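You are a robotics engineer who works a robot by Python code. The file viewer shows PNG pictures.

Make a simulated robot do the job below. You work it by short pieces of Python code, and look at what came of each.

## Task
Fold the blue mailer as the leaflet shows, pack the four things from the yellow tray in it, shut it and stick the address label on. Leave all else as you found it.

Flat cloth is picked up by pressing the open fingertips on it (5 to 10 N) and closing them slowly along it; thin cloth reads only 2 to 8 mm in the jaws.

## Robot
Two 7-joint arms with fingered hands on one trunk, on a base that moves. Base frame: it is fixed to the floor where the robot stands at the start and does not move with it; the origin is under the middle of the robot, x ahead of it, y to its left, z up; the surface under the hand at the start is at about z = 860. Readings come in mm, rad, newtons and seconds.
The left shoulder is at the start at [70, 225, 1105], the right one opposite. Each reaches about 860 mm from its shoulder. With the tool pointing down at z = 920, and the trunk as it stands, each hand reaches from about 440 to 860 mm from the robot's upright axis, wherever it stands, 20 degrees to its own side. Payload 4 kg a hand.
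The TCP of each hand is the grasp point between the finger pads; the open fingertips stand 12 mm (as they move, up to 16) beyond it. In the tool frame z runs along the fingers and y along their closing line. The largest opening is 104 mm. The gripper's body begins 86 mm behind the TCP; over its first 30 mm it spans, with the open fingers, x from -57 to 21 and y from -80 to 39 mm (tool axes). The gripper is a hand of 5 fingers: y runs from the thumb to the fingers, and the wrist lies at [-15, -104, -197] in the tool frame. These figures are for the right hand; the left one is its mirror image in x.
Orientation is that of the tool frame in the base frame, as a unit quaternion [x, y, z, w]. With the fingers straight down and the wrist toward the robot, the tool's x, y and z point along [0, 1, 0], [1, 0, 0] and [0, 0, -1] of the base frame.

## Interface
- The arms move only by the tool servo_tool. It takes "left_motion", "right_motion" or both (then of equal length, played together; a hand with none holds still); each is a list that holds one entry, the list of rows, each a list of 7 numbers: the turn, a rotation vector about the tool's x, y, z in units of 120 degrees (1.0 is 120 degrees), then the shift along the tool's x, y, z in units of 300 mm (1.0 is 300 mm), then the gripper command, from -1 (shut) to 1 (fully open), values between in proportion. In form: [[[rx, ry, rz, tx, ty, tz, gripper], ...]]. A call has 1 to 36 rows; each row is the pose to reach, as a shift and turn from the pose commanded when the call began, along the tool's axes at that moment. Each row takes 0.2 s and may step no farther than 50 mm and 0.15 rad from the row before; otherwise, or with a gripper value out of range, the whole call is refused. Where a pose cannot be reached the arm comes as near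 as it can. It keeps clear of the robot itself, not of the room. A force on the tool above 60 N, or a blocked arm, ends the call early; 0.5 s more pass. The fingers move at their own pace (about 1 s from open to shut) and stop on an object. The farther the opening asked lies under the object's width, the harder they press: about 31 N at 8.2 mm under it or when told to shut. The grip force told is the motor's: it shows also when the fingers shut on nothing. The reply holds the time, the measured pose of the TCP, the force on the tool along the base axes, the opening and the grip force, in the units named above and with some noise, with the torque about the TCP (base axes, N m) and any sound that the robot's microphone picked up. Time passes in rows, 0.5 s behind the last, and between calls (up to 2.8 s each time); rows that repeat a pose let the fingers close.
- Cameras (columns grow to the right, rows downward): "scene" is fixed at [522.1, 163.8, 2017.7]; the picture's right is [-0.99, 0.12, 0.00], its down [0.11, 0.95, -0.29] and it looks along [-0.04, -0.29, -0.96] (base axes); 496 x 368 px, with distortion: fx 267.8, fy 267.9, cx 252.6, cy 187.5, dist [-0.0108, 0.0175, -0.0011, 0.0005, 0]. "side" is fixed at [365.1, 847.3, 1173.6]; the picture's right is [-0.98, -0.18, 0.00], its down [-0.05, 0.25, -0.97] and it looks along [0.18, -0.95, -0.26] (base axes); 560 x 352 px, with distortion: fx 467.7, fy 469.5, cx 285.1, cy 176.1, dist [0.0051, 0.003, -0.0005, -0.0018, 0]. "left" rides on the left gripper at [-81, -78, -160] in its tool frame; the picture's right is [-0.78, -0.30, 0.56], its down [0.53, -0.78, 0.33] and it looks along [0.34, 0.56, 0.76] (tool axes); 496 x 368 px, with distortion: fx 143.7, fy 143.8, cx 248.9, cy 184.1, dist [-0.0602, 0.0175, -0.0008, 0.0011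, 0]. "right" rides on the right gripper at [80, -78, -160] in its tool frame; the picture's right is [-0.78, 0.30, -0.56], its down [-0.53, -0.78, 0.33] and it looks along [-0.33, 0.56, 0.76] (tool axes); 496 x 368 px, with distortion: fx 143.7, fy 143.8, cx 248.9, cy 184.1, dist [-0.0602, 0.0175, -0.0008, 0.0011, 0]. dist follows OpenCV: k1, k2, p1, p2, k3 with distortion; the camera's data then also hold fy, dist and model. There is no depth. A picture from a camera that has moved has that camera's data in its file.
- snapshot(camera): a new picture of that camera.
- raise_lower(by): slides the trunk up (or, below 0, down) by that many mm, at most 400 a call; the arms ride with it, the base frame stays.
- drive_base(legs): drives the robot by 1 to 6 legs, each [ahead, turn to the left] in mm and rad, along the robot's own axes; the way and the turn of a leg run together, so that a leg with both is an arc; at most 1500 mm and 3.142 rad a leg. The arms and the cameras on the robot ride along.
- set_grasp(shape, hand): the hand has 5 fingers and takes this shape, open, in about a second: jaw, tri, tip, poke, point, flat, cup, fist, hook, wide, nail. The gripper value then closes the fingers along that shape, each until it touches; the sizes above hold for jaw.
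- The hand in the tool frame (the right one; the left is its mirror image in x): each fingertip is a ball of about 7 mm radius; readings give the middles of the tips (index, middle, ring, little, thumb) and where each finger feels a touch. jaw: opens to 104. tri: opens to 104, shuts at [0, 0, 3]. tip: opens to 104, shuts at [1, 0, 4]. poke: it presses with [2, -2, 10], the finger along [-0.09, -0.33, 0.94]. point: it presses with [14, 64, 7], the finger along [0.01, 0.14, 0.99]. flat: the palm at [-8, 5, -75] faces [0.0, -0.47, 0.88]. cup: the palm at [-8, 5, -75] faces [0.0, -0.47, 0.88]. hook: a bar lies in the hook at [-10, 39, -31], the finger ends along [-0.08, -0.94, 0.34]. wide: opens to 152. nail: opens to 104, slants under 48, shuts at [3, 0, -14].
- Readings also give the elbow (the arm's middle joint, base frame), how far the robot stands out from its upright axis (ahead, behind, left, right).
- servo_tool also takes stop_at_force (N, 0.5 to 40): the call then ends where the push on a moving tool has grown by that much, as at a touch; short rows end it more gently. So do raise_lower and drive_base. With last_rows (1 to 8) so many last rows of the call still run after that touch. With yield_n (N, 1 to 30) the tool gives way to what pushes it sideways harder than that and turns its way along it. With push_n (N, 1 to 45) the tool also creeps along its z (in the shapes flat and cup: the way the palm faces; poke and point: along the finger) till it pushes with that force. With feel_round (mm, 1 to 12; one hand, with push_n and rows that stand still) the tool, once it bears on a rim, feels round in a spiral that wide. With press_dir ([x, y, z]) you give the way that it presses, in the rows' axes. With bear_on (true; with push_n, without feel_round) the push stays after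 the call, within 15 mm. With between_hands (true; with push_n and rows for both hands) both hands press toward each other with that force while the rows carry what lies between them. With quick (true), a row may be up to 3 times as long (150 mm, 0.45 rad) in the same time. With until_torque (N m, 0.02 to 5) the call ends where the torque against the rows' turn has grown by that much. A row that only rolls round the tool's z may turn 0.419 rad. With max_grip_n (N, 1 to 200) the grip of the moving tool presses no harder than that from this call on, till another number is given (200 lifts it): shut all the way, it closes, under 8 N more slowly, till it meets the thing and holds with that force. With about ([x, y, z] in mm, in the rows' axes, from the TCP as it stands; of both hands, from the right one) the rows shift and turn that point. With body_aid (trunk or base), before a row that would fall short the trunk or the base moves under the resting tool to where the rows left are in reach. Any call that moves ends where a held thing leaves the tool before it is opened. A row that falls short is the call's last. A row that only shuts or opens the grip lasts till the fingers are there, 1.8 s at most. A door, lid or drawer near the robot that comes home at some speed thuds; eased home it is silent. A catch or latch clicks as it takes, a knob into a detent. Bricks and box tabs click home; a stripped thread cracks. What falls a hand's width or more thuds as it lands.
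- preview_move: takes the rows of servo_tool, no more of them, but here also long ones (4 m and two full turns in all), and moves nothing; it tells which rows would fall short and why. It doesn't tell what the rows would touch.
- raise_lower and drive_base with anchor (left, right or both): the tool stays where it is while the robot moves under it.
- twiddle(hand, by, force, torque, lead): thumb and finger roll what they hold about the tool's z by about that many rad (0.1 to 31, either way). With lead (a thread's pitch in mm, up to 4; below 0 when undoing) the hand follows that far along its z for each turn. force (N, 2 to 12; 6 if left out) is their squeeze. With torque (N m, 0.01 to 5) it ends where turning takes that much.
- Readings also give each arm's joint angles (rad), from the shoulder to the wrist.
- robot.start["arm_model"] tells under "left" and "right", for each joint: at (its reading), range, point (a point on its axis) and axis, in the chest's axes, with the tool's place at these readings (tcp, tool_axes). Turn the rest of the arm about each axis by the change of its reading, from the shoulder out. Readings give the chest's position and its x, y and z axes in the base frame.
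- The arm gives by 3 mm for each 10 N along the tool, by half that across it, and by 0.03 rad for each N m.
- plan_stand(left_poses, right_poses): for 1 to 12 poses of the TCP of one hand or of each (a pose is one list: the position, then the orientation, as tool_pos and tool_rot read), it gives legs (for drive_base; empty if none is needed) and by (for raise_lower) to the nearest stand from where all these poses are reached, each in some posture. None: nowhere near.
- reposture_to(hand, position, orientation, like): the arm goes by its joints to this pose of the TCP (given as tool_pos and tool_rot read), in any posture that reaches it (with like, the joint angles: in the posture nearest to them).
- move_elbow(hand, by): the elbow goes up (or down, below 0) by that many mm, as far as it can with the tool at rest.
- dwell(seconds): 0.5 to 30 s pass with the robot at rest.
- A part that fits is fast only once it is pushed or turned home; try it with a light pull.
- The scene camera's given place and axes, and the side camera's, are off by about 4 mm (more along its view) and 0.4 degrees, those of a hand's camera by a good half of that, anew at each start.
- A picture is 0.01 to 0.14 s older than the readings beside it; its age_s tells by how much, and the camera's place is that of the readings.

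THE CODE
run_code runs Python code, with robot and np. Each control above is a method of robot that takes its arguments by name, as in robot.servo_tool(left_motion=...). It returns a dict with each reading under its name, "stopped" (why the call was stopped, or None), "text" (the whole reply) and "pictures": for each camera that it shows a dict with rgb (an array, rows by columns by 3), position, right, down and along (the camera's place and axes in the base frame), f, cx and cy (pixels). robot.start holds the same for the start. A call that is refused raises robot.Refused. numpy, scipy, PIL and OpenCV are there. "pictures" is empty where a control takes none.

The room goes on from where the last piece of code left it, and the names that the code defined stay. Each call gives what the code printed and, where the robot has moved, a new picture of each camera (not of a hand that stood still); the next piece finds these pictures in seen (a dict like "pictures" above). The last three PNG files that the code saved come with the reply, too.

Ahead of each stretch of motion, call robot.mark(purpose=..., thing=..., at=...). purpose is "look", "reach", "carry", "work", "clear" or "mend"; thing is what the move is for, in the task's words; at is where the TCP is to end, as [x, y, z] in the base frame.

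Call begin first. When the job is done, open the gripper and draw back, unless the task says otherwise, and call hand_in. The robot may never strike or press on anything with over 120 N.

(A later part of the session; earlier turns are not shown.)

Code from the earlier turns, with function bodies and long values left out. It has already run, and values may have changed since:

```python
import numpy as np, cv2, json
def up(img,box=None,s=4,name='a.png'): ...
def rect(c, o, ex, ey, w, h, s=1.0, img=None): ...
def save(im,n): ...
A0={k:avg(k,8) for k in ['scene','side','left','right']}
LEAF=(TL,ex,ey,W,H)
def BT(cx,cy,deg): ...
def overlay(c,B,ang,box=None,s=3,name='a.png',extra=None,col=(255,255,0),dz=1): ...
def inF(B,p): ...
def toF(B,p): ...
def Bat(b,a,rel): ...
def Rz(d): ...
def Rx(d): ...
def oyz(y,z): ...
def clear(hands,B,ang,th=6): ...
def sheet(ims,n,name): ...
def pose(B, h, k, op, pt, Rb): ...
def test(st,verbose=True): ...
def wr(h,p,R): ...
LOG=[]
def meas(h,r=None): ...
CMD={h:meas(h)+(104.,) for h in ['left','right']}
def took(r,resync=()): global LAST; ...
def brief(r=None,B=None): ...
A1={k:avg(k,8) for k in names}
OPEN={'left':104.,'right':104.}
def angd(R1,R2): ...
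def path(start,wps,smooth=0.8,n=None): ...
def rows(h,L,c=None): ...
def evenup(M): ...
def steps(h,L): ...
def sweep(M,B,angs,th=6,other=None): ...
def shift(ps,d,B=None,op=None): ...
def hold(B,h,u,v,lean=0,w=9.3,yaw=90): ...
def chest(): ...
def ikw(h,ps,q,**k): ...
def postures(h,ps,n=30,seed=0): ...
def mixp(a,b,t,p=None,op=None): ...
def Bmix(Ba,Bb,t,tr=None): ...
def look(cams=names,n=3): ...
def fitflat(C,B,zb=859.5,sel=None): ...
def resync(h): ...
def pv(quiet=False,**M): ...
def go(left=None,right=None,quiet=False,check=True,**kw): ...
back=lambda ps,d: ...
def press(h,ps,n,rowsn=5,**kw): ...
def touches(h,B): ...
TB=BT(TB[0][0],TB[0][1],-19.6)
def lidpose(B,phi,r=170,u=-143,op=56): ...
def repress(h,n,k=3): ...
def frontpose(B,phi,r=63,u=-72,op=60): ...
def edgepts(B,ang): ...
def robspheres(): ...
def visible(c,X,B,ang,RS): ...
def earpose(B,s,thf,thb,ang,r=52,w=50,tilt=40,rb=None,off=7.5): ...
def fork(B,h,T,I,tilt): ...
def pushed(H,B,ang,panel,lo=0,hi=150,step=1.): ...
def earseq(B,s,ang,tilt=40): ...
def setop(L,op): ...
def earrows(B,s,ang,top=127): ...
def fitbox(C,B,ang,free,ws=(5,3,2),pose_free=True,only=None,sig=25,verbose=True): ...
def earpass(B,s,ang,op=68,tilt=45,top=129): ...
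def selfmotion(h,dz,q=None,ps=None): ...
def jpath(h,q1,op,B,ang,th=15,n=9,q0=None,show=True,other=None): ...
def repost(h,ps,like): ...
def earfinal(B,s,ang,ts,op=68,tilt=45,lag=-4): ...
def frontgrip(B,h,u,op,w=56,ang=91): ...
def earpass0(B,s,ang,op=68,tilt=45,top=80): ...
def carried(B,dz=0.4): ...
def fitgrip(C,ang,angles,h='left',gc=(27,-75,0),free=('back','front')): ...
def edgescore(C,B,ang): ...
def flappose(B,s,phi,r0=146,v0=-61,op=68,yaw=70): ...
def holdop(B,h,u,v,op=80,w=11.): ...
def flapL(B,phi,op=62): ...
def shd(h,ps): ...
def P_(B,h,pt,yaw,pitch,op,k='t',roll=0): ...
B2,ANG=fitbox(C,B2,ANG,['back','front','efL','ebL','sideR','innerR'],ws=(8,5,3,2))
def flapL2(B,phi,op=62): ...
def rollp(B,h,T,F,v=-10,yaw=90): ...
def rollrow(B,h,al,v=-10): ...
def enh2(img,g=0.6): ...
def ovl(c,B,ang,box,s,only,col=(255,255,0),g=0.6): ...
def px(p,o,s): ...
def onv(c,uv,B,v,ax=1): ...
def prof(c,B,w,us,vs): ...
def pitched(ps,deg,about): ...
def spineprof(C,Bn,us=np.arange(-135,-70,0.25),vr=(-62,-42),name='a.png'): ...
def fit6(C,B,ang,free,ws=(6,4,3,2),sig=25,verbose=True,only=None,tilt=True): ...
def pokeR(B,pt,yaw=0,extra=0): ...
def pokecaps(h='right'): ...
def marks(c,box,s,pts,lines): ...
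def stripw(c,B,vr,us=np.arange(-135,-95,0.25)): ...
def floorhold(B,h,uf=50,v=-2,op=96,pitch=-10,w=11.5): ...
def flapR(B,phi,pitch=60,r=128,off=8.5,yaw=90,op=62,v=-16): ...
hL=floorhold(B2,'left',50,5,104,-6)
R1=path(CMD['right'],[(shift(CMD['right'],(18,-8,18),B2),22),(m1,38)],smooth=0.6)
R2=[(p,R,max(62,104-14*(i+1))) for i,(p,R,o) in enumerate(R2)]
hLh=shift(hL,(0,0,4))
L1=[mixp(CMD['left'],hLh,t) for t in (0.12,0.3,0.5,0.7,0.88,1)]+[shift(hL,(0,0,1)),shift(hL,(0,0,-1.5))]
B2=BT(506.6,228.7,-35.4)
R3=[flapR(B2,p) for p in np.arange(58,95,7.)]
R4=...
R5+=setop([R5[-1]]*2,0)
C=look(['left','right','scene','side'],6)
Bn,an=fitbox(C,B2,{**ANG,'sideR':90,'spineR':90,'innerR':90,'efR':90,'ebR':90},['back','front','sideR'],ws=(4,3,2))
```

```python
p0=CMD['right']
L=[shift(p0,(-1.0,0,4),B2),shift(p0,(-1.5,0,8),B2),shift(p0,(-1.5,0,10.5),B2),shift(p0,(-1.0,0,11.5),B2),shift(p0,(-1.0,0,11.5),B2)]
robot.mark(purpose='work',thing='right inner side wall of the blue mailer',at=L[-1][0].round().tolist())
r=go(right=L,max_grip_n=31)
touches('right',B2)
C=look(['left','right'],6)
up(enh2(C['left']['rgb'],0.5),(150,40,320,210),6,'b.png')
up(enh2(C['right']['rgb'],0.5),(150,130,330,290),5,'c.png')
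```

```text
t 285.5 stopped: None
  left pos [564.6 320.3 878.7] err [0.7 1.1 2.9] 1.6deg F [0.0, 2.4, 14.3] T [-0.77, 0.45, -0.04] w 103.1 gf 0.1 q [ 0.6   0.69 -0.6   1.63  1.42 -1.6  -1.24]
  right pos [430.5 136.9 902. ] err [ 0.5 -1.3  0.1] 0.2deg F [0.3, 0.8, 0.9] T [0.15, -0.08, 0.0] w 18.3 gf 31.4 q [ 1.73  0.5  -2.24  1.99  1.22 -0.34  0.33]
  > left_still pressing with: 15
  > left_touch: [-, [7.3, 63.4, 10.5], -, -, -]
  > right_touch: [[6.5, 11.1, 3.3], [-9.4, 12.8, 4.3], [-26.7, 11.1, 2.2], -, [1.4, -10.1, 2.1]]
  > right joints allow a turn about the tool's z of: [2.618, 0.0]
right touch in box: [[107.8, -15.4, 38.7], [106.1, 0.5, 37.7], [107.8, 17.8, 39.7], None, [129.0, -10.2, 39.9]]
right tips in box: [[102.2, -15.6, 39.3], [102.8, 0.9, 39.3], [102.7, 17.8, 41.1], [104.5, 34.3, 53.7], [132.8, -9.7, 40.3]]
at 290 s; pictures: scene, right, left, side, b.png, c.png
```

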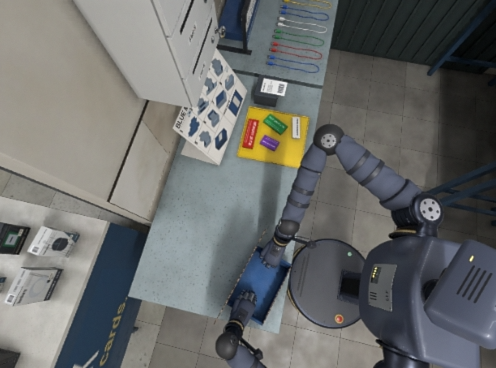

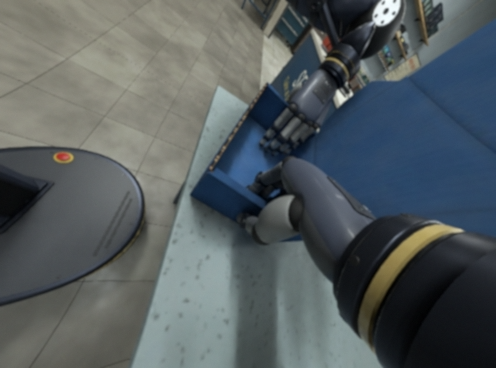

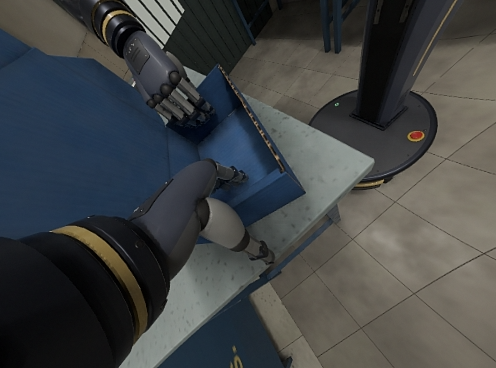

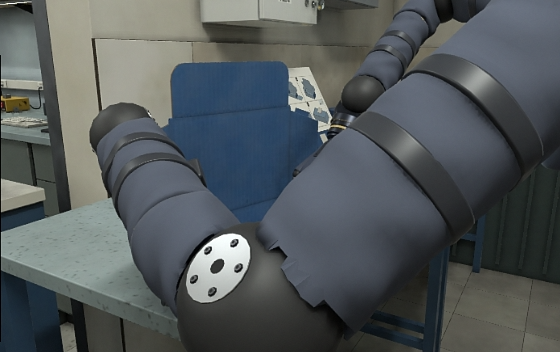

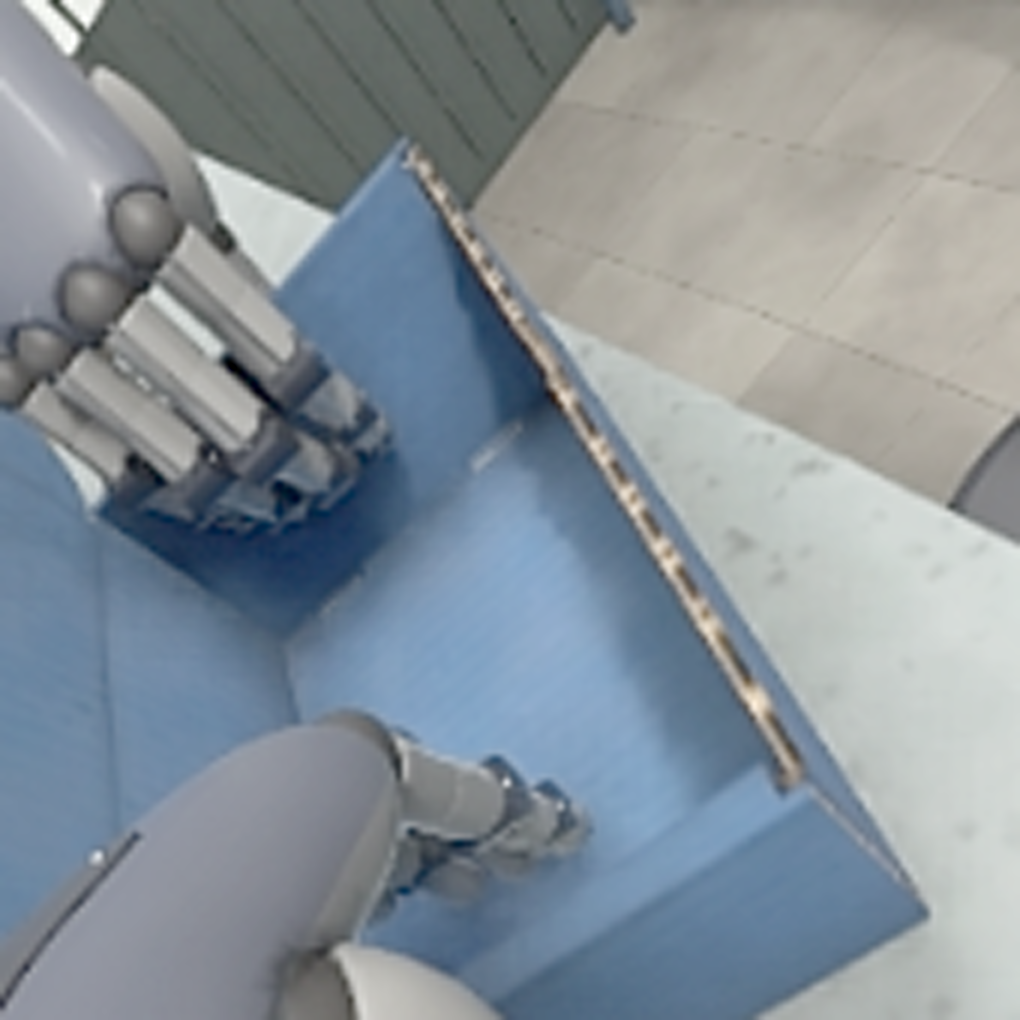

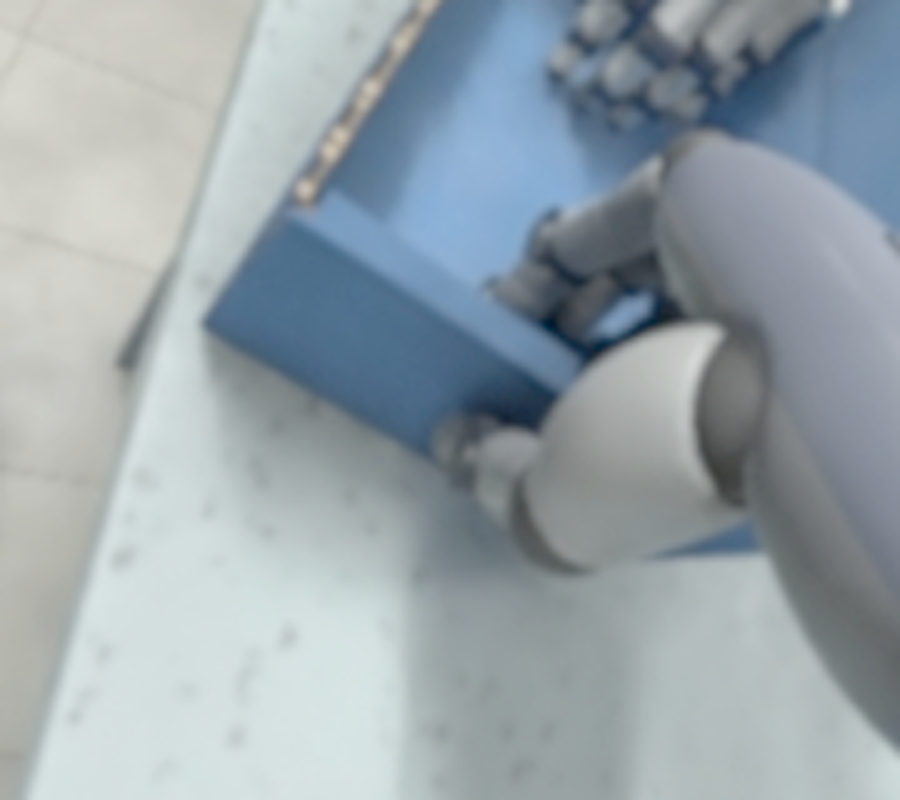

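```python
C=look(['left','right','scene','side'],8)
Bn,an=fitbox(C,B2,{**ANG,'sideR':86,'spineR':95,'innerR':72,'efR':88,'ebR':88},['back','front','sideR','spineR','innerR'],ws=(4,3,2))
print(toF(Bn,C['left']['position']).round(),toF(Bn,C['right']['position']).round())
def strip2(c,B,w,vr,us):
    p=prof(c,B,w,us,np.arange(*vr,0.5)).mean(0); g=np.linalg.norm(np.gradient(p,axis=0),axis=1)
    return [(float(us[i]),float(round(g[i],1))) for i in range(2,len(us)-2) if g[i]==g[max(0,i-5):i+6].max() and g[i]>0.35]
print('R top',strip2(C['right'],Bn,78.,(-62,-40),np.arange(100,140,0.25)))
print('L top',strip2(C['left'],Bn,78.,(-62,-40),np.arange(100,140,0.25)))
for vr in [(-18,10),(-50,-32),(32,50)]: print('L foot',vr,strip2(C['left'],Bn,2.3,vr,np.arange(70,130,0.25)))
ims=[cv2.resize(enh2(prof(C[k],Bn,w,np.arange(70,140,0.25),np.arange(-85,85,0.25))[::-1].clip(0,255),0.5),None,fx=1.5,fy=1.5) for k,w in (('left',2.3),('left',78.),('right',78.),('scene',78.))]
for im in ims:
    for u_ in range(80,140,10): x_=int((u_-70)*6); cv2.line(im,(x_,0),(x_,14),(255,0,0),1); cv2.putText(im,str(u_),(x_-12,26),0,0.4,(255,0,0),1)
sheet(ims,4,'a.png')
r=took(robot.dwell(seconds=0.5)); brief()
```

```text
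{'left': 260, 'right': 195, 'scene': 421, 'side': 86} pose [504.9 228.8 -35.6] {'back': 91.8, 'front': 92.0, 'sideR': 87.0, 'spineR': 85.5, 'innerR': 85.5} med 0.75
[-174.  -86.  182.] [198. -86. 202.]
R top [(113.0, 2.1), (122.75, 5.6), (126.5, 0.5)]
L top [(120.75, 2.3), (126.25, 1.7), (134.25, 0.8), (138.75, 0.8)]
L foot (-18, 10) [(74.0, 0.7), (81.25, 0.7), (88.75, 0.5), (97.0, 0.5), (104.25, 0.5), (111.25, 1.8), (115.5, 0.5)]
L foot (-50, -32) [(73.0, 0.5), (81.75, 0.5), (88.75, 0.6), (95.0, 0.5), (100.75, 0.5), (103.75, 0.8), (106.75, 1.7), (110.75, 3.5), (115.75, 0.6)]
L foot (32, 50) [(74.5, 0.5), (82.0, 0.8), (89.25, 0.8), (110.0, 1.8)]
t 290.6 stopped: None
  left pos [563.  316.9 879.7] err [-0.9 -2.3  3.9] 1.6deg F [-0.6, 0.7, 16.1] T [-0.79, 0.45, -0.05] w 103.2 gf 0.1 q [ 0.6   0.69 -0.6   1.63  1.42 -1.59 -1.24]
  right pos [429.4 135.8 902.2] err [-0.6 -2.4  0.3] 0.2deg F [-2.9, -4.5, 0.5] T [0.08, 0.0, 0.0] w 15.2 gf 31.3 q [ 1.73  0.5  -2.24  1.99  1.22 -0.34  0.34]
  > left_mean force: [-0.58, 1.17, 15.27]
  > left_still pressing with: 15
  > left_touch: [-, [6.6, 62.4, 11.2], -, -, -]
  > right_mean force: [-2.52, -4.16, 0.05]
  > right_touch: [[5.7, 6.8, 3.1], [-9.9, 7.0, 1.9], [-27.1, 6.7, 0.5], -, [-0.2, -5.2, 2.0]]
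at 291 s; pictures: scene, right, side, a.png
```

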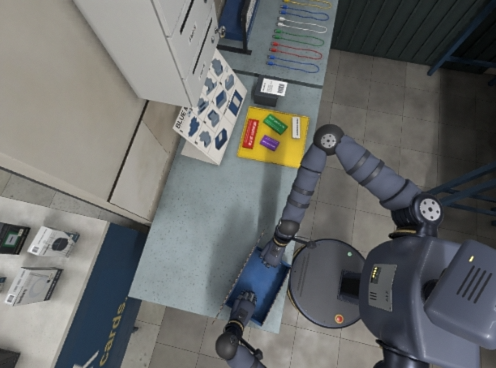

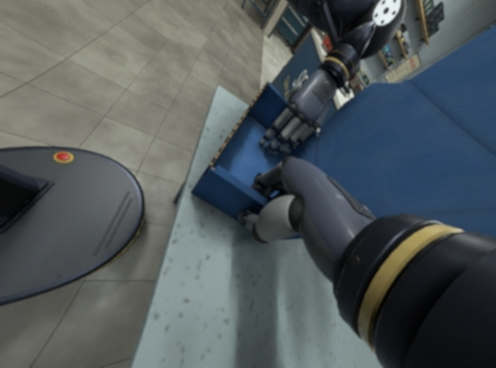

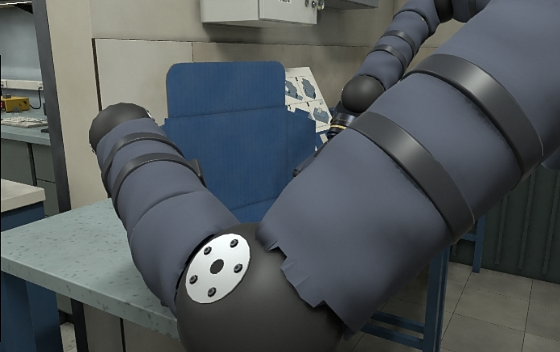

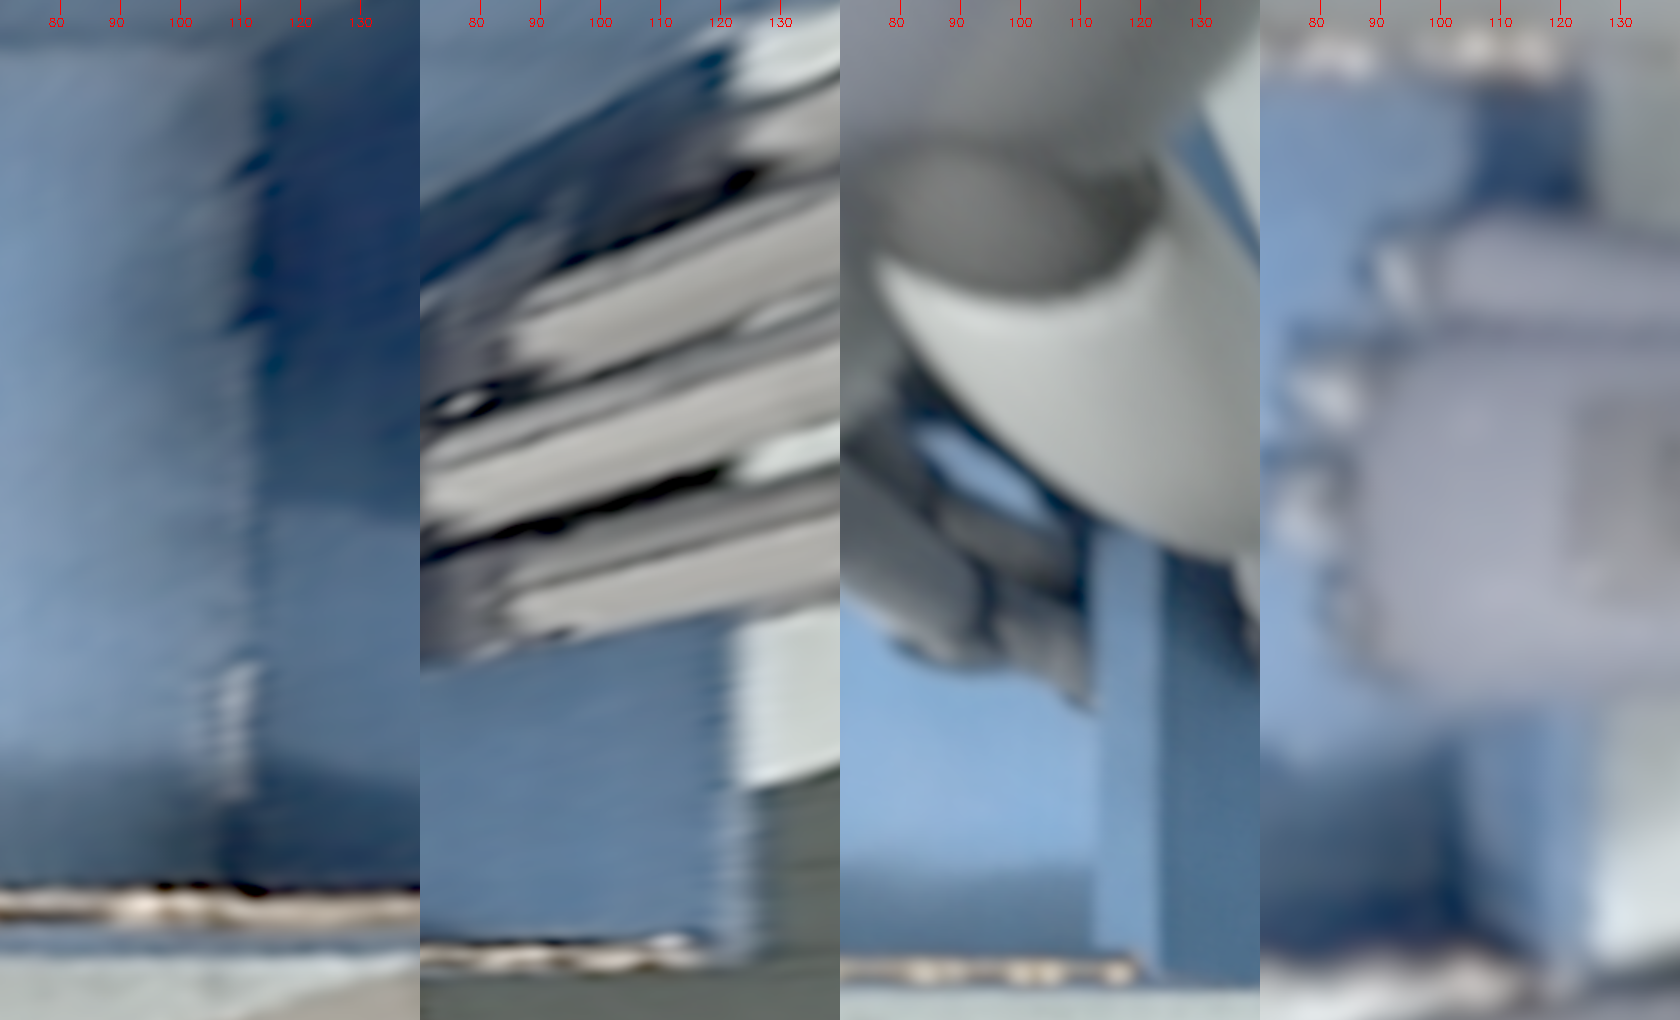

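```python
p0=CMD['right']
L=[shift(p0,(1.5,0,0),B2)]+[shift(p0,(3.0,0,0),B2)]*9
robot.mark(purpose='work',thing='right inner side wall of the blue mailer',at=L[-1][0].round().tolist())
r=go(right=L)
touches('right',Bn)
C=look(['left','right','scene'],6)
print('R top',strip2(C['right'],Bn,78.,(-62,-40),np.arange(100,140,0.25)))
for vr in [(-18,10),(-50,-32),(32,50)]: print('L foot',vr,strip2(C['left'],Bn,2.3,vr,np.arange(95,130,0.25)))
up(enh2(C['left']['rgb'],0.5),(150,40,320,210),6,'b.png')
```

```text
t 294.1 stopped: None
  left pos [563.9 319.3 879.2] err [0.  0.1 3.4] 1.7deg F [1.0, 1.6, 15.3] T [-0.76, 0.43, -0.01] w 103.7 gf 0.1 q [ 0.6   0.69 -0.6   1.62  1.42 -1.59 -1.24]
  right pos [428.9 134.4 902.6] err [ 0.6 -1.3  0.7] 0.3deg F [-0.2, 2.0, 0.3] T [0.07, 0.0, 0.11] w 9.3 gf 30.8 q [ 1.74  0.5  -2.25  1.99  1.23 -0.33  0.32]
  > left_mean force: [1.56, 2.54, 14.84]
  > left_still pressing with: 15
  > left_touch: [-, [6.8, 61.9, 10.7], -, -, -]
  > right_mean force: [-0.02, 0.91, -0.06]
  > right_touch: [[4.9, 6.4, 2.7], [-11.6, 6.3, 1.9], [-26.6, 4.4, -0.6], [-42.6, 5.0, -12.3], [-0.4, -4.5, 1.0]]
  > right joints allow a turn about the tool's z of: [2.618, 0.0]
right touch in box: [[114.6, -11.8, 39.9], [114.6, 4.7, 40.7], [116.4, 19.8, 43.1], [115.6, 35.8, 54.8], [125.5, -6.4, 41.6]]
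right tips in box: [[110.6, -12.0, 40.0], [110.1, 4.5, 41.1], [111.2, 21.0, 42.8], [110.5, 37.0, 53.9], [128.4, -6.1, 41.4]]
R top [(111.0, 2.0), (120.75, 5.4)]
L foot (-18, 10) [(96.75, 0.5), (103.75, 0.4), (118.25, 2.2), (123.75, 0.5)]
L foot (-50, -32) [(97.0, 0.4), (103.5, 0.4), (111.0, 0.6), (114.5, 0.8), (118.5, 2.6), (122.75, 0.7)]
L foot (32, 50) [(96.25, 0.8), (102.75, 0.5), (115.25, 2.0)]
at 294 s; pictures: scene, side, b.png
```

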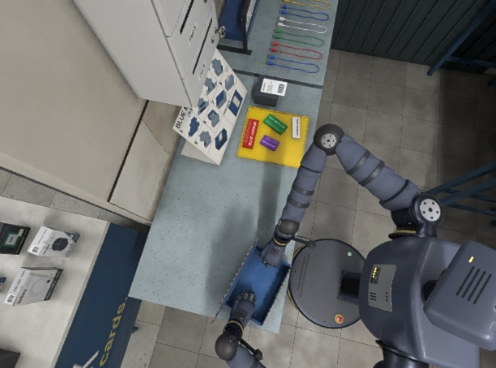

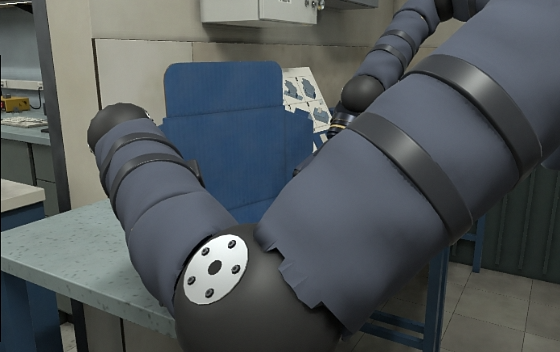

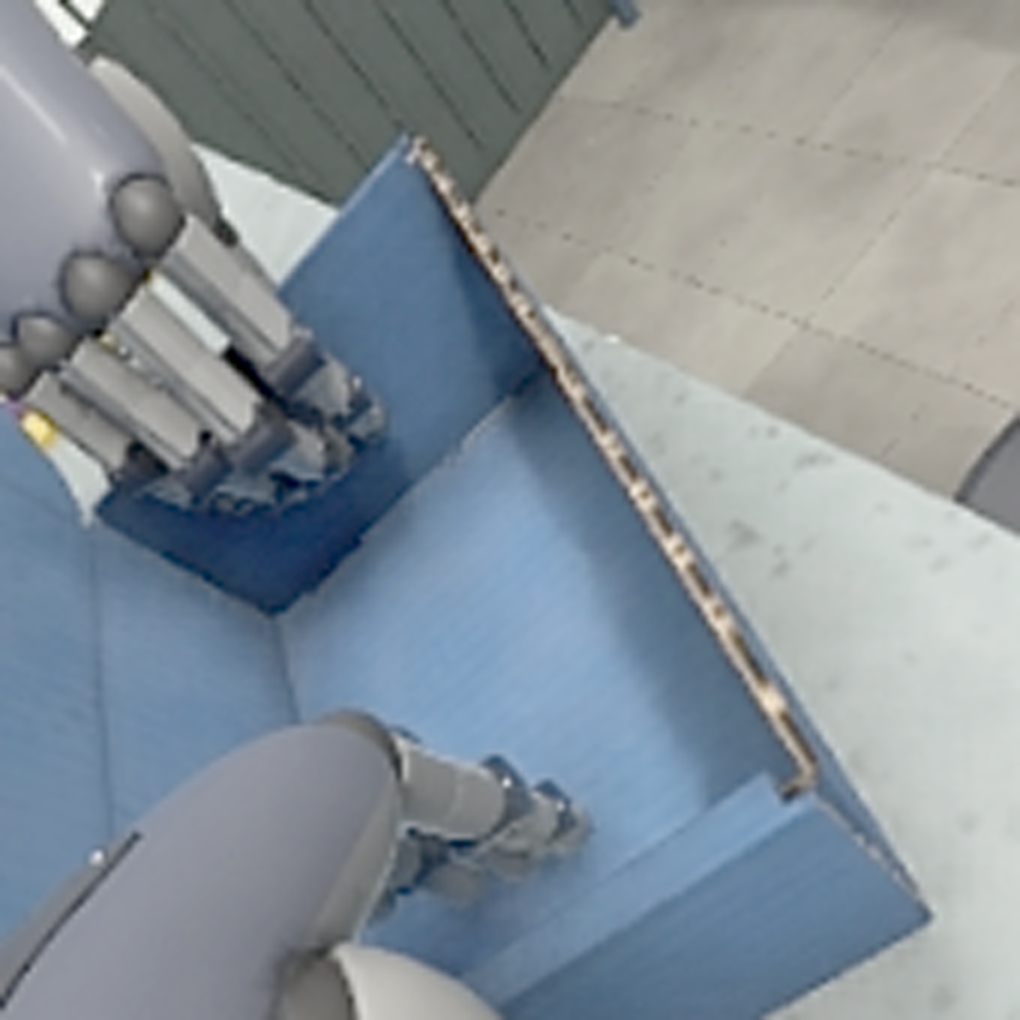

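```python
known=('time_s','left_','right_','trunk travel','robot x','stands out','chest','left joints','right joints')
print(set(l for t in LOG for l in t.split('\n') if not l.startswith(known)))
print(set(l.split(':')[0] for t in LOG for l in t.split('\n') if l.startswith(('left_','right_'))))
C=look(['left','right','scene','side'],24)
Bn,an=fitbox(C,Bn,{**ANG,'sideR':90,'spineR':90,'innerR':90,'efR':90,'ebR':90},['back','front','sideR'],ws=(3,2,2))
us=np.arange(100,128,1.)
for vr in [(-46,-32),(-18,-2),(32,48)]:
    p=prof(C['left'],Bn,2.3,us,np.arange(*vr,0.5)).mean(0); print(vr,[(int(u_),int(a[0]),int(a[2])) for u_,a in zip(us,p)])
up(enh2(C['left']['rgb'],0.45),(185,90,255,155),14,'a.png')
print(toF(Bn,C['right']['position']).round())
us=-np.arange(100,128,1.)
for vr in [(-46,-32),(-66,-58)]:
    p=prof(C['right'],Bn,2.3,us,np.arange(*vr,0.5)).mean(0); print(vr,[(int(u_),int(a[0]),int(a[2])) for u_,a in zip(us,p)])
up(enh2(C['right']['rgb'],0.45),(225,80,305,160),12,'b.png')
```

```text
{'left hand out of reach, approached as far as the arm can: row 8 (row 8: the arm is stretched; short by 7.0 mm and 0.052 rad)', "stopped in row 9 (right hand): the force on the tool changed by as much as was asked; the commanded pose now lies on the row's line, as far along as the tool got"}
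{'left_torque', 'right_tool_pos', 'left_fingertips', 'left_mean force', 'left_force', 'right_force', 'right_mean force', 'left_tool_pos', 'left_elbow', 'right_elbow', 'left_joint angles', 'left_gripper_width', 'right_joint angles', 'left_still pressing with', 'left_grasp_force', 'right_torque', 'left_tool_rot', 'left_shape', 'left_touch', 'right_tool_rot', 'right_fingertips', 'right_grasp_force', 'right_touch', 'right_still pressing with', 'right_shape', 'right_gripper_width'}
{'left': 261, 'right': 190, 'scene': 344, 'side': 79} pose [508.4 228.8 -35.6] {'back': 91.6, 'front': 89.6, 'sideR': 87.2} med 0.79
(-46, -32) [(100, 36, 73), (101, 36, 72), (102, 35, 72), (103, 35, 71), (104, 35, 70), (105, 34, 69), (106, 34, 68), (107, 34, 68), (108, 34, 68), (109, 35, 68), (110, 36, 68), (111, 37, 68), (112, 37, 67), (113, 36, 64), (114, 35, 61), (115, 34, 59), (116, 36, 60), (117, 39, 62), (118, 41, 63), (119, 40, 61), (120, 33, 55), (121, 24, 46), (122, 16, 39), (123, 12, 36), (124, 12, 37), (125, 13, 39), (126, 15, 41), (127, 15, 42)]
(-18, -2) [(100, 38, 82), (101, 37, 81), (102, 37, 80), (103, 37, 79), (104, 36, 78), (105, 36, 77), (106, 36, 75), (107, 35, 74), (108, 35, 73), (109, 35, 72), (110, 35, 71), (111, 35, 71), (112, 36, 70), (113, 36, 69), (114, 36, 69), (115, 36, 68), (116, 36, 67), (117, 35, 65), (118, 33, 62), (119, 29, 58), (120, 24, 53), (121, 19, 48), (122, 16, 45), (123, 14, 43), (124, 14, 43), (125, 15, 44), (126, 16, 45), (127, 16, 46)]
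(32, 48) [(100, 23, 54), (101, 22, 52), (102, 21, 51), (103, 20, 49), (104, 20, 47), (105, 19, 46), (106, 18, 44), (107, 17, 43), (108, 17, 42), (109, 17, 41), (110, 17, 40), (111, 17, 40), (112, 18, 39), (113, 18, 39), (114, 18, 38), (115, 16, 35), (116, 14, 32), (117, 10, 27), (118, 6, 22), (119, 3, 18), (120, 1, 16), (121, 0, 15), (122, 0, 15), (123, 0, 15), (124, 0, 16), (125, 1, 17), (126, 1, 17), (127, 1, 18)]
[202. -88. 203.]
(-46, -32) [(-100, 33, 72), (-101, 32, 71), (-102, 32, 70), (-103, 31, 69), (-104, 31, 68), (-105, 31, 67), (-106, 30, 66), (-107, 29, 64), (-108, 28, 62), (-109, 26, 60), (-110, 24, 57), (-111, 22, 54), (-112, 20, 51), (-113, 17, 48), (-114, 15, 45), (-115, 13, 42), (-116, 11, 39), (-117, 9, 37), (-118, 8, 36), (-119, 7, 35), (-120, 7, 35), (-121, 7, 35), (-122, 7, 35), (-123, 7, 35), (-124, 8, 36), (-125, 8, 36), (-126, 8, 37), (-127, 8, 37)]
(-66, -58) [(-100, 17, 43), (-101, 16, 42), (-102, 16, 42), (-103, 16, 41), (-104, 16, 41), (-105, 16, 41), (-106, 16, 40), (-107, 15, 39), (-108, 15, 38), (-109, 14, 37), (-110, 13, 36), (-111, 12, 35), (-112, 11, 34), (-113, 10, 33), (-114, 9, 32), (-115, 8, 31), (-116, 8, 30), (-117, 8, 30), (-118, 7, 30), (-119, 7, 30), (-120, 7, 30), (-121, 8, 31), (-122, 8, 31), (-123, 8, 32), (-124, 8, 33), (-125, 9, 33), (-126, 9, 34), (-127, 9, 34)]
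at 294 s; pictures: a.png, b.png
```

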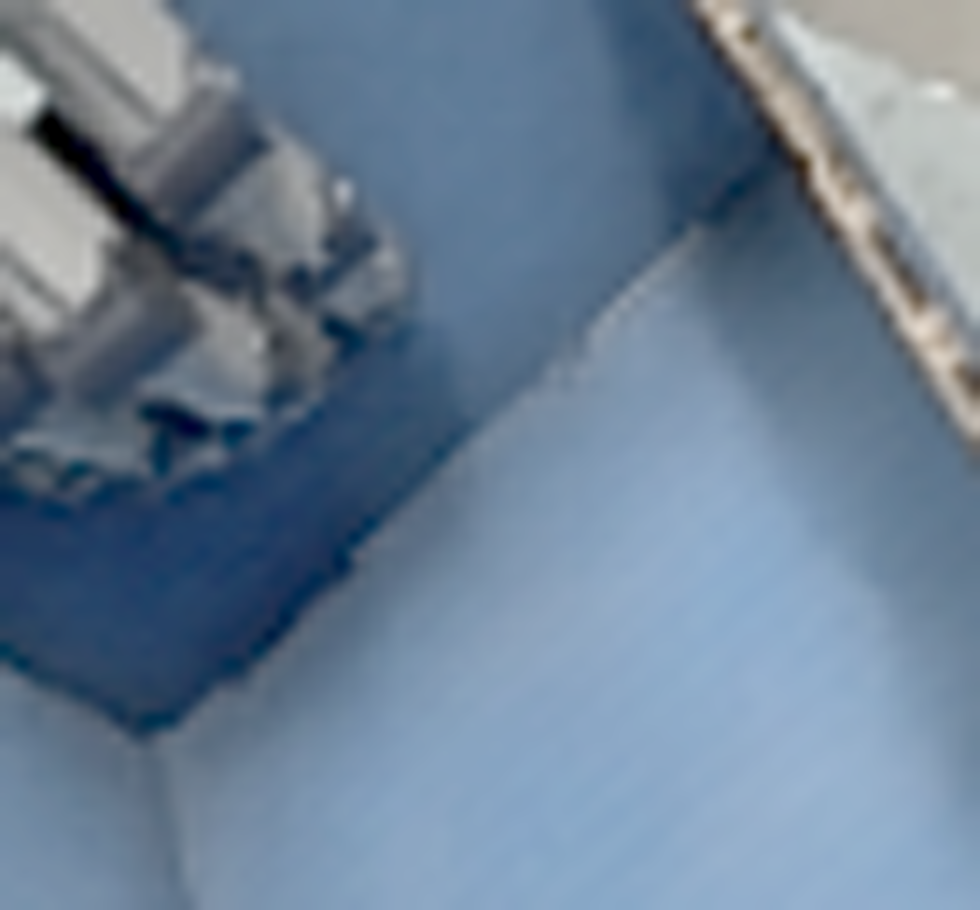

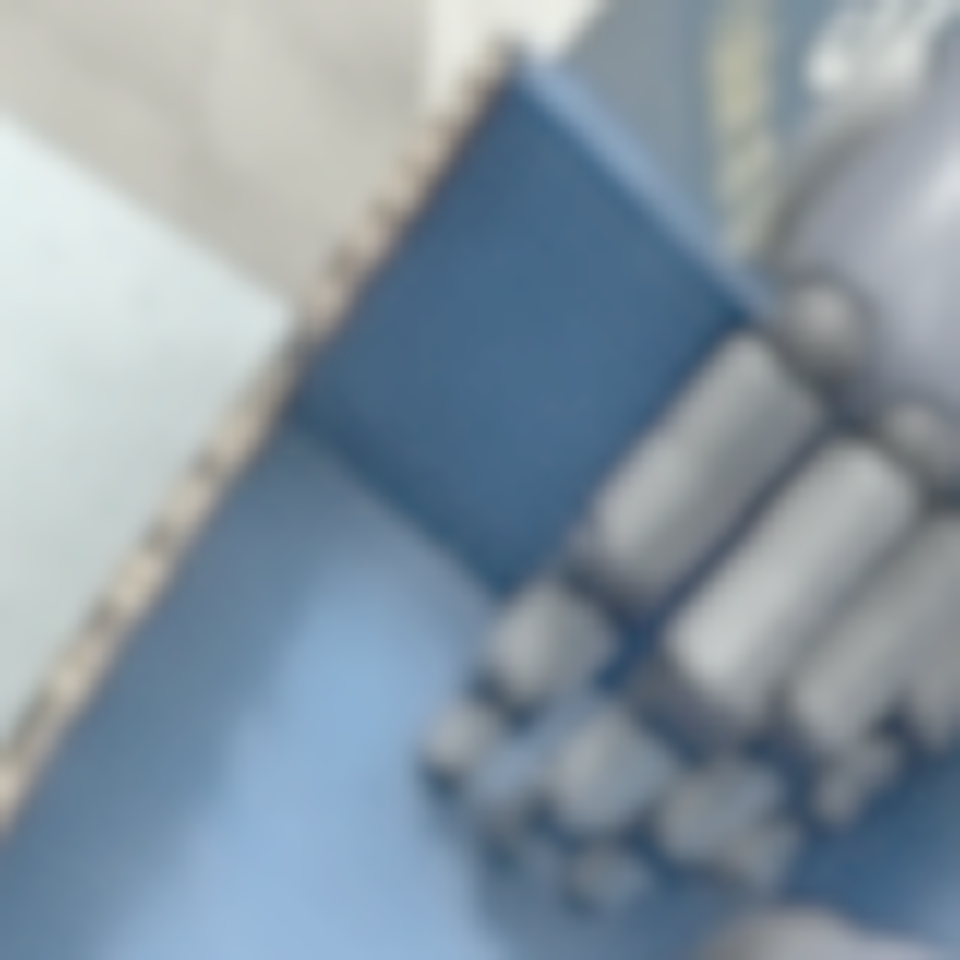

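```python
print(type(LEAF), getattr(LEAF,'shape',None) if not isinstance(LEAF,(tuple,list,dict)) else [getattr(x,'shape',x) for x in (LEAF.values() if isinstance(LEAF,dict) else LEAF)])
import glob,os
print(sorted(glob.glob('*.png')))
print(robot.start['text'][:1500] if 'text' in robot.start else robot.start.keys())
```

```text
<class 'tuple'> [(3,), (3,), (3,), (), ()]
['a.png', 'b.png', 'c.png']
time_s: 0.0
left_tool_pos: [607.5, -72.3, 1155.0]
left_tool_rot: [0.707, 0.707, -0.001, 0.0]
left_force: [-0.6, -0.3, -0.1]
left_torque: [-0.02, 0.01, 0.01]
left_gripper_width: 103.6
left_grasp_force: 0.0
left_shape: jaw
left_fingertips: [[-6.6, 57.7, 2.9], [10.5, 59.0, 3.2], [28.5, 59.9, 0.2], [43.5, 57.0, -19.4], [-0.1, -59.1, 1.7]]
left_joint angles: [1.566, -0.339, -0.457, 1.056, 0.188, -2.002, 0.618]
left_elbow: [380.6, 106.4, 1117.3]
right_tool_pos: [379.7, -461.6, 1124.4]
right_tool_rot: [0.707, 0.707, 0.0, 0.0]
right_force: [0.5, -0.5, -0.4]
right_torque: [-0.01, -0.05, 0.02]
right_gripper_width: 104.0
right_grasp_force: 0.1
right_shape: jaw
right_fingertips: [[6.7, 58.4, 3.0], [-11.3, 59.6, 4.0], [-27.9, 59.2, 0.5], [-42.9, 57.2, -19.5], [0.2, -59.1, 2.3]]
right_joint angles: [0.178, 1.459, 0.707, 1.962, 1.567, -1.826, 0.328]
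right_elbow: [88.7, -553.8, 1085.9]
trunk travel left (down, up): [-600.0, 340.0]
robot x, y, heading: [2.5, 0.1, -0.003]
stands out: [682.0, 270.0, 308.0, 619.0]
chest position: [0.9, -0.5, 1104.9]
chest axes: [[1.0, 0.0, -0.0002], [0.0, 1.0, 0.0003], [0.0002, -0.0003, 1.0]]
at 294 s; pictures: none, as the robot has not moved
```

```python
o_,ex_,ey_,W_,H_=LEAF; print(LEAF)
for k,nm in (('right','a.png'),('left','b.png'),('side','c.png')):
    src=A0 if k!='side' else A1
    im=rect(src[k],o_,ex_,ey_,W_,H_,3.2); save(im.astype(np.uint8),nm)
```

```text
(array([ 757.529, -369.042, 1125.118]), array([-0.396, -0.918, -0.02 ]), array([-0.451,  0.214, -0.867]), np.float64(438.77822071876585), np.float64(301.9799806199181))
at 294 s; pictures: a.png, b.png, c.png
```

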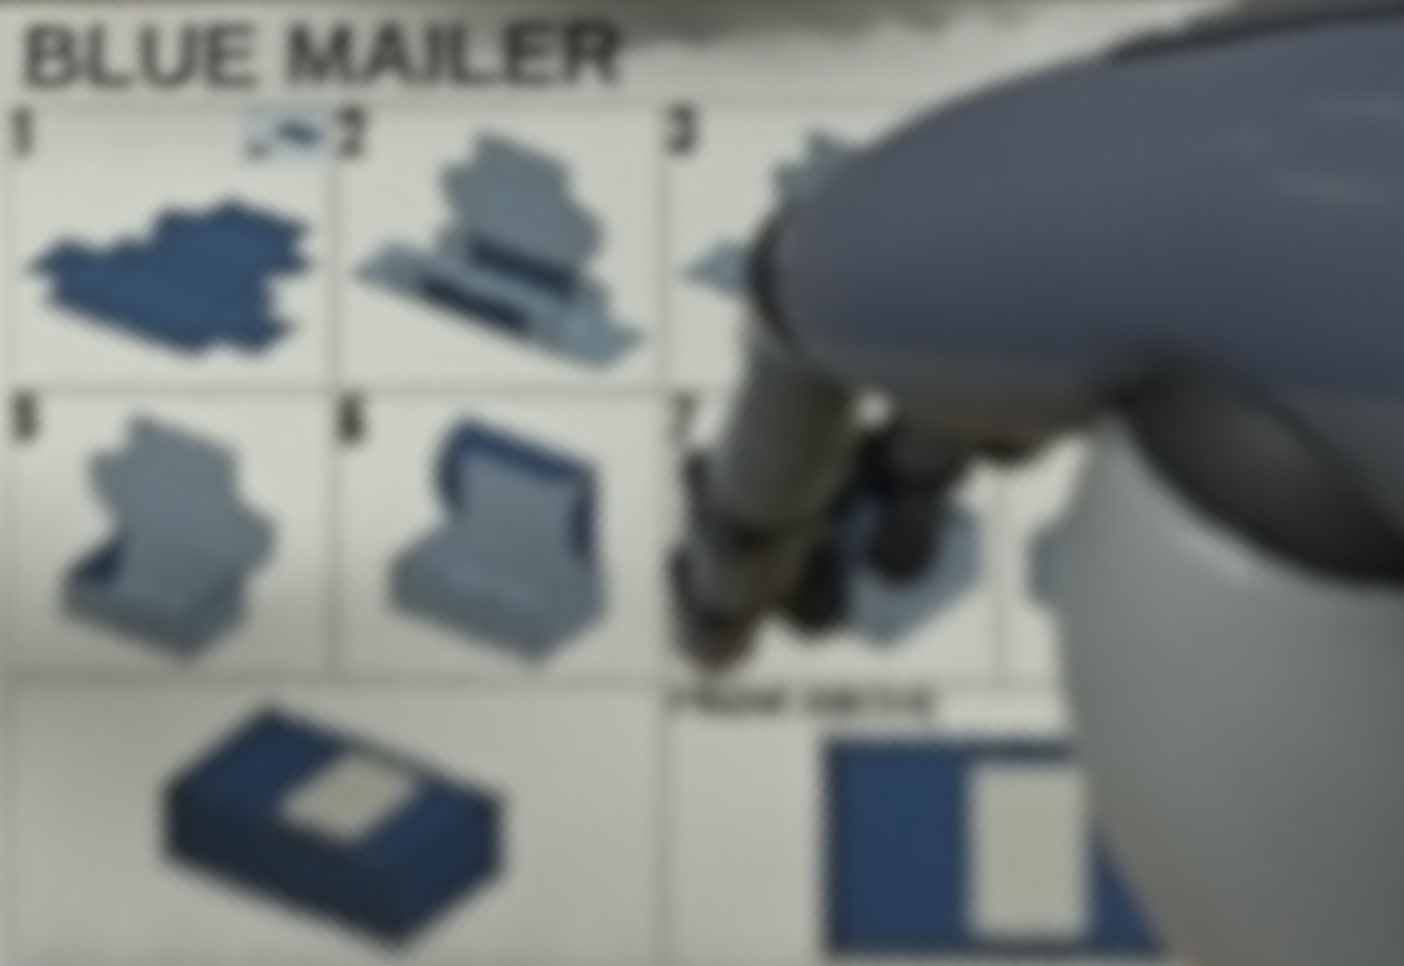

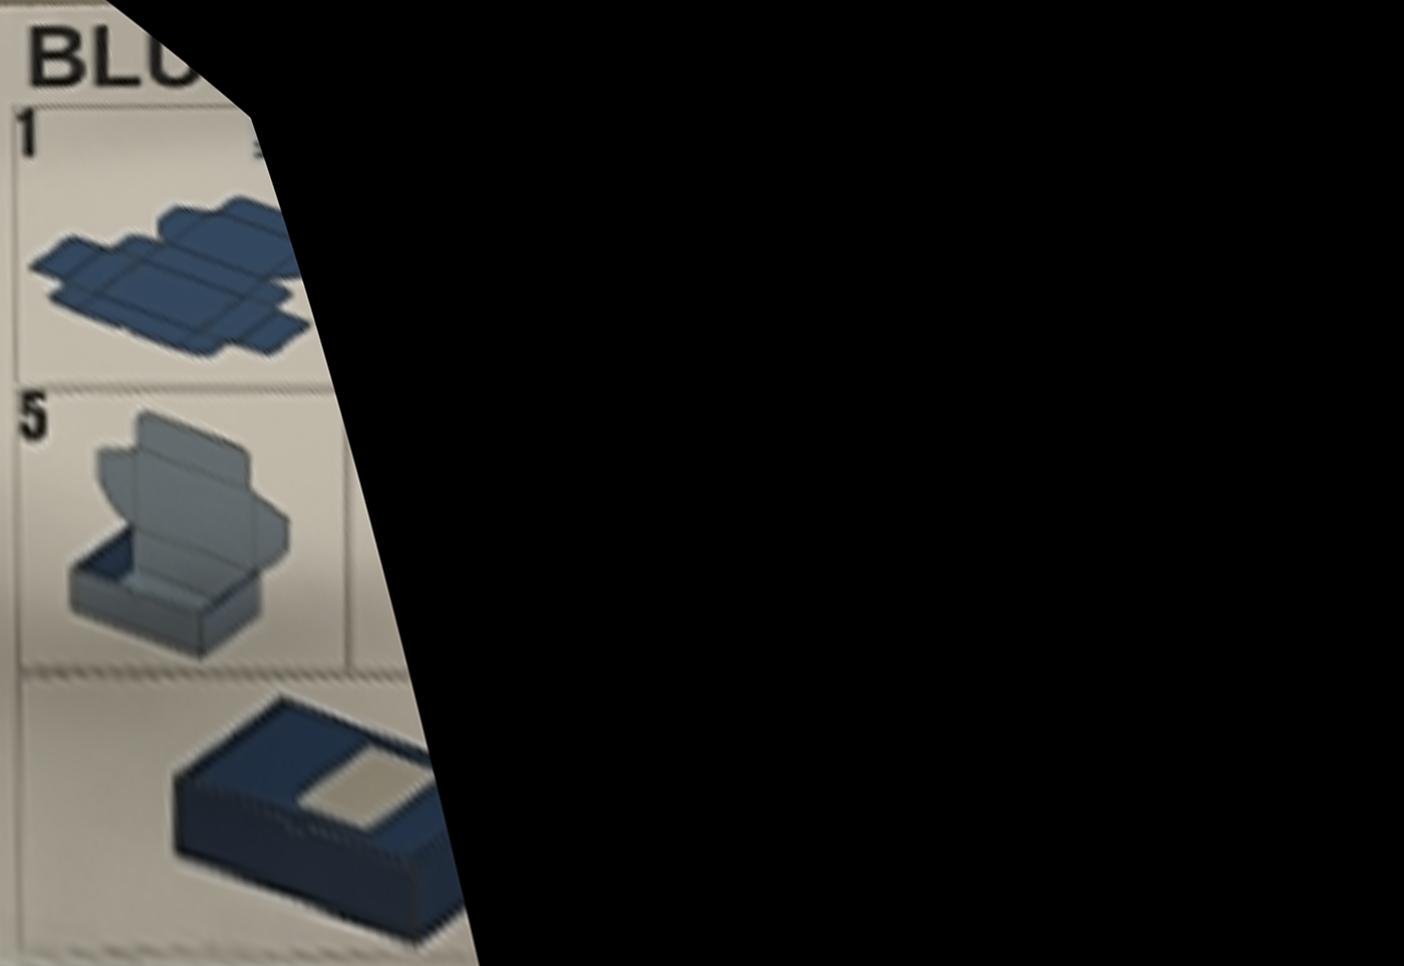

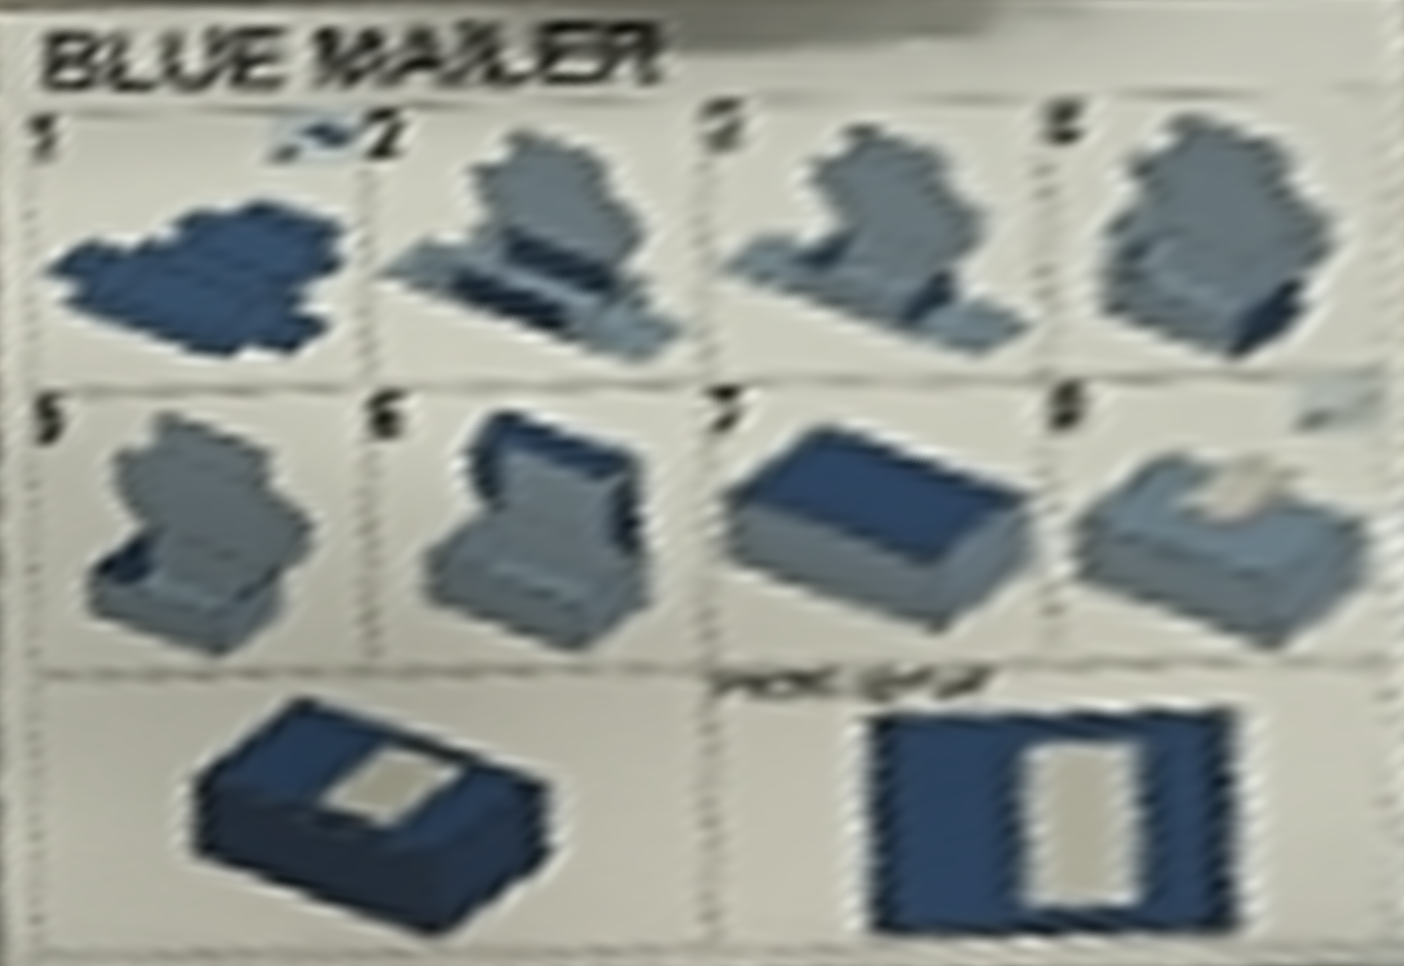

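```python
B2=BT(507.5,228.8,-35.6); ANG.update(sideR=89,spineR=88,innerR=92,efR=90,ebR=90,front=91,back=91.5)
print('now',toF(TB,B2[0]).round(), 'robot',toF(TB,[49.2,306.8,0]).round())
B3=Bat(365,185,0)
def ride(ps,Ba,Bb): return (inF(Bb,toF(Ba,ps[0])),Bb[1]@Ba[1].T@ps[1],ps[2])
def sideR_(h,tilt=20,swing=0,roll=0):
    # hand from its own side, fingers behind (+v), pointing inward
    s=-1 if h=='left' else 1
    z=np.array([-s*np.cos(np.radians(tilt)),0,-np.sin(np.radians(tilt))]); R=oyz([0,1,0],z)
    return Rx(roll)@Rz(s*swing)@R
def wingp(B,h,u,v,w=133,op=70,tilt=20,swing=0):
    s=-1 if h=='left' else 1
    return pose(B,h,'m',op,(s*u,v,w),sideR_(h,tilt,swing))
N=16; ts=0.5-0.5*np.cos(np.pi*np.arange(1,N+1)/N)
Bs=[B2]*4+[Bmix(B2,B3,t) for t in ts]
RR=[shift(ride(CMD['right'],B2,b),(0,0,1.5)) for b in Bs]
pre=wingp(B3,'left',200,98)
LL=path(CMD['left'],[(shift(CMD['left'],(0,0,92)),26),(shift(mixp(CMD['left'],pre,0.45,p=CMD['left'][0]),(-25,-15,125),B2),24),(pre,16)],smooth=0.7,n=20)
print(len(LL),steps('left',LL),steps('right',RR))
for i,(l,r_,b) in enumerate(zip(LL,RR,Bs)): print(i,[c for c in clear({'left':l,'right':setop([r_],8)[0]},b,ANG,14) if c[0]!='r'],end=' ')
print()
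pv(left=LL,right=RR)
WL=[wingp(B3,'left',u_,v_) for u_,v_ in [(175,92),(161,86),(161,60),(152,32),(135,24),(112,27)]]
pv(left=LL+WL,right=RR)
print([round(shd('left',p)) for p in WL])
print(clear({'left':WL[-1]},B3,{**ANG,'wingL':98},12),clear({'left':WL[1]},B3,ANG,12))
```

```text
now [164. 118.   0.] robot [ 244. -339. -860.]
20 (np.float64(29.677790005520556), np.float64(0.14648266267886081)) (np.float64(22.60057293399807), np.float64(0.027239747663659435))
0 ['l.m2-base 11', 'l.t0-sideL 11', 'l.t0-spineL 11', 'l.m2-TABLE 13'] 1 [] 2 [] 3 [] 4 ['l.palm-lid 13'] 5 ['l.palm-lid 13', 'l.palm-wingL 12'] 6 [] 7 [] 8 [] 9 [] 10 [] 11 [] 12 [] 13 [] 14 [] 15 [] 16 [] 17 [] 18 [] 19 [] 
20 rows; ['every row is in reach']
26 rows; ['every row is in reach']
[432, 426, 403, 378, 371, 376]
['l.i2-wingL -5'] ['l.m2-wingL 5']
at 294 s; pictures: scene, side
```

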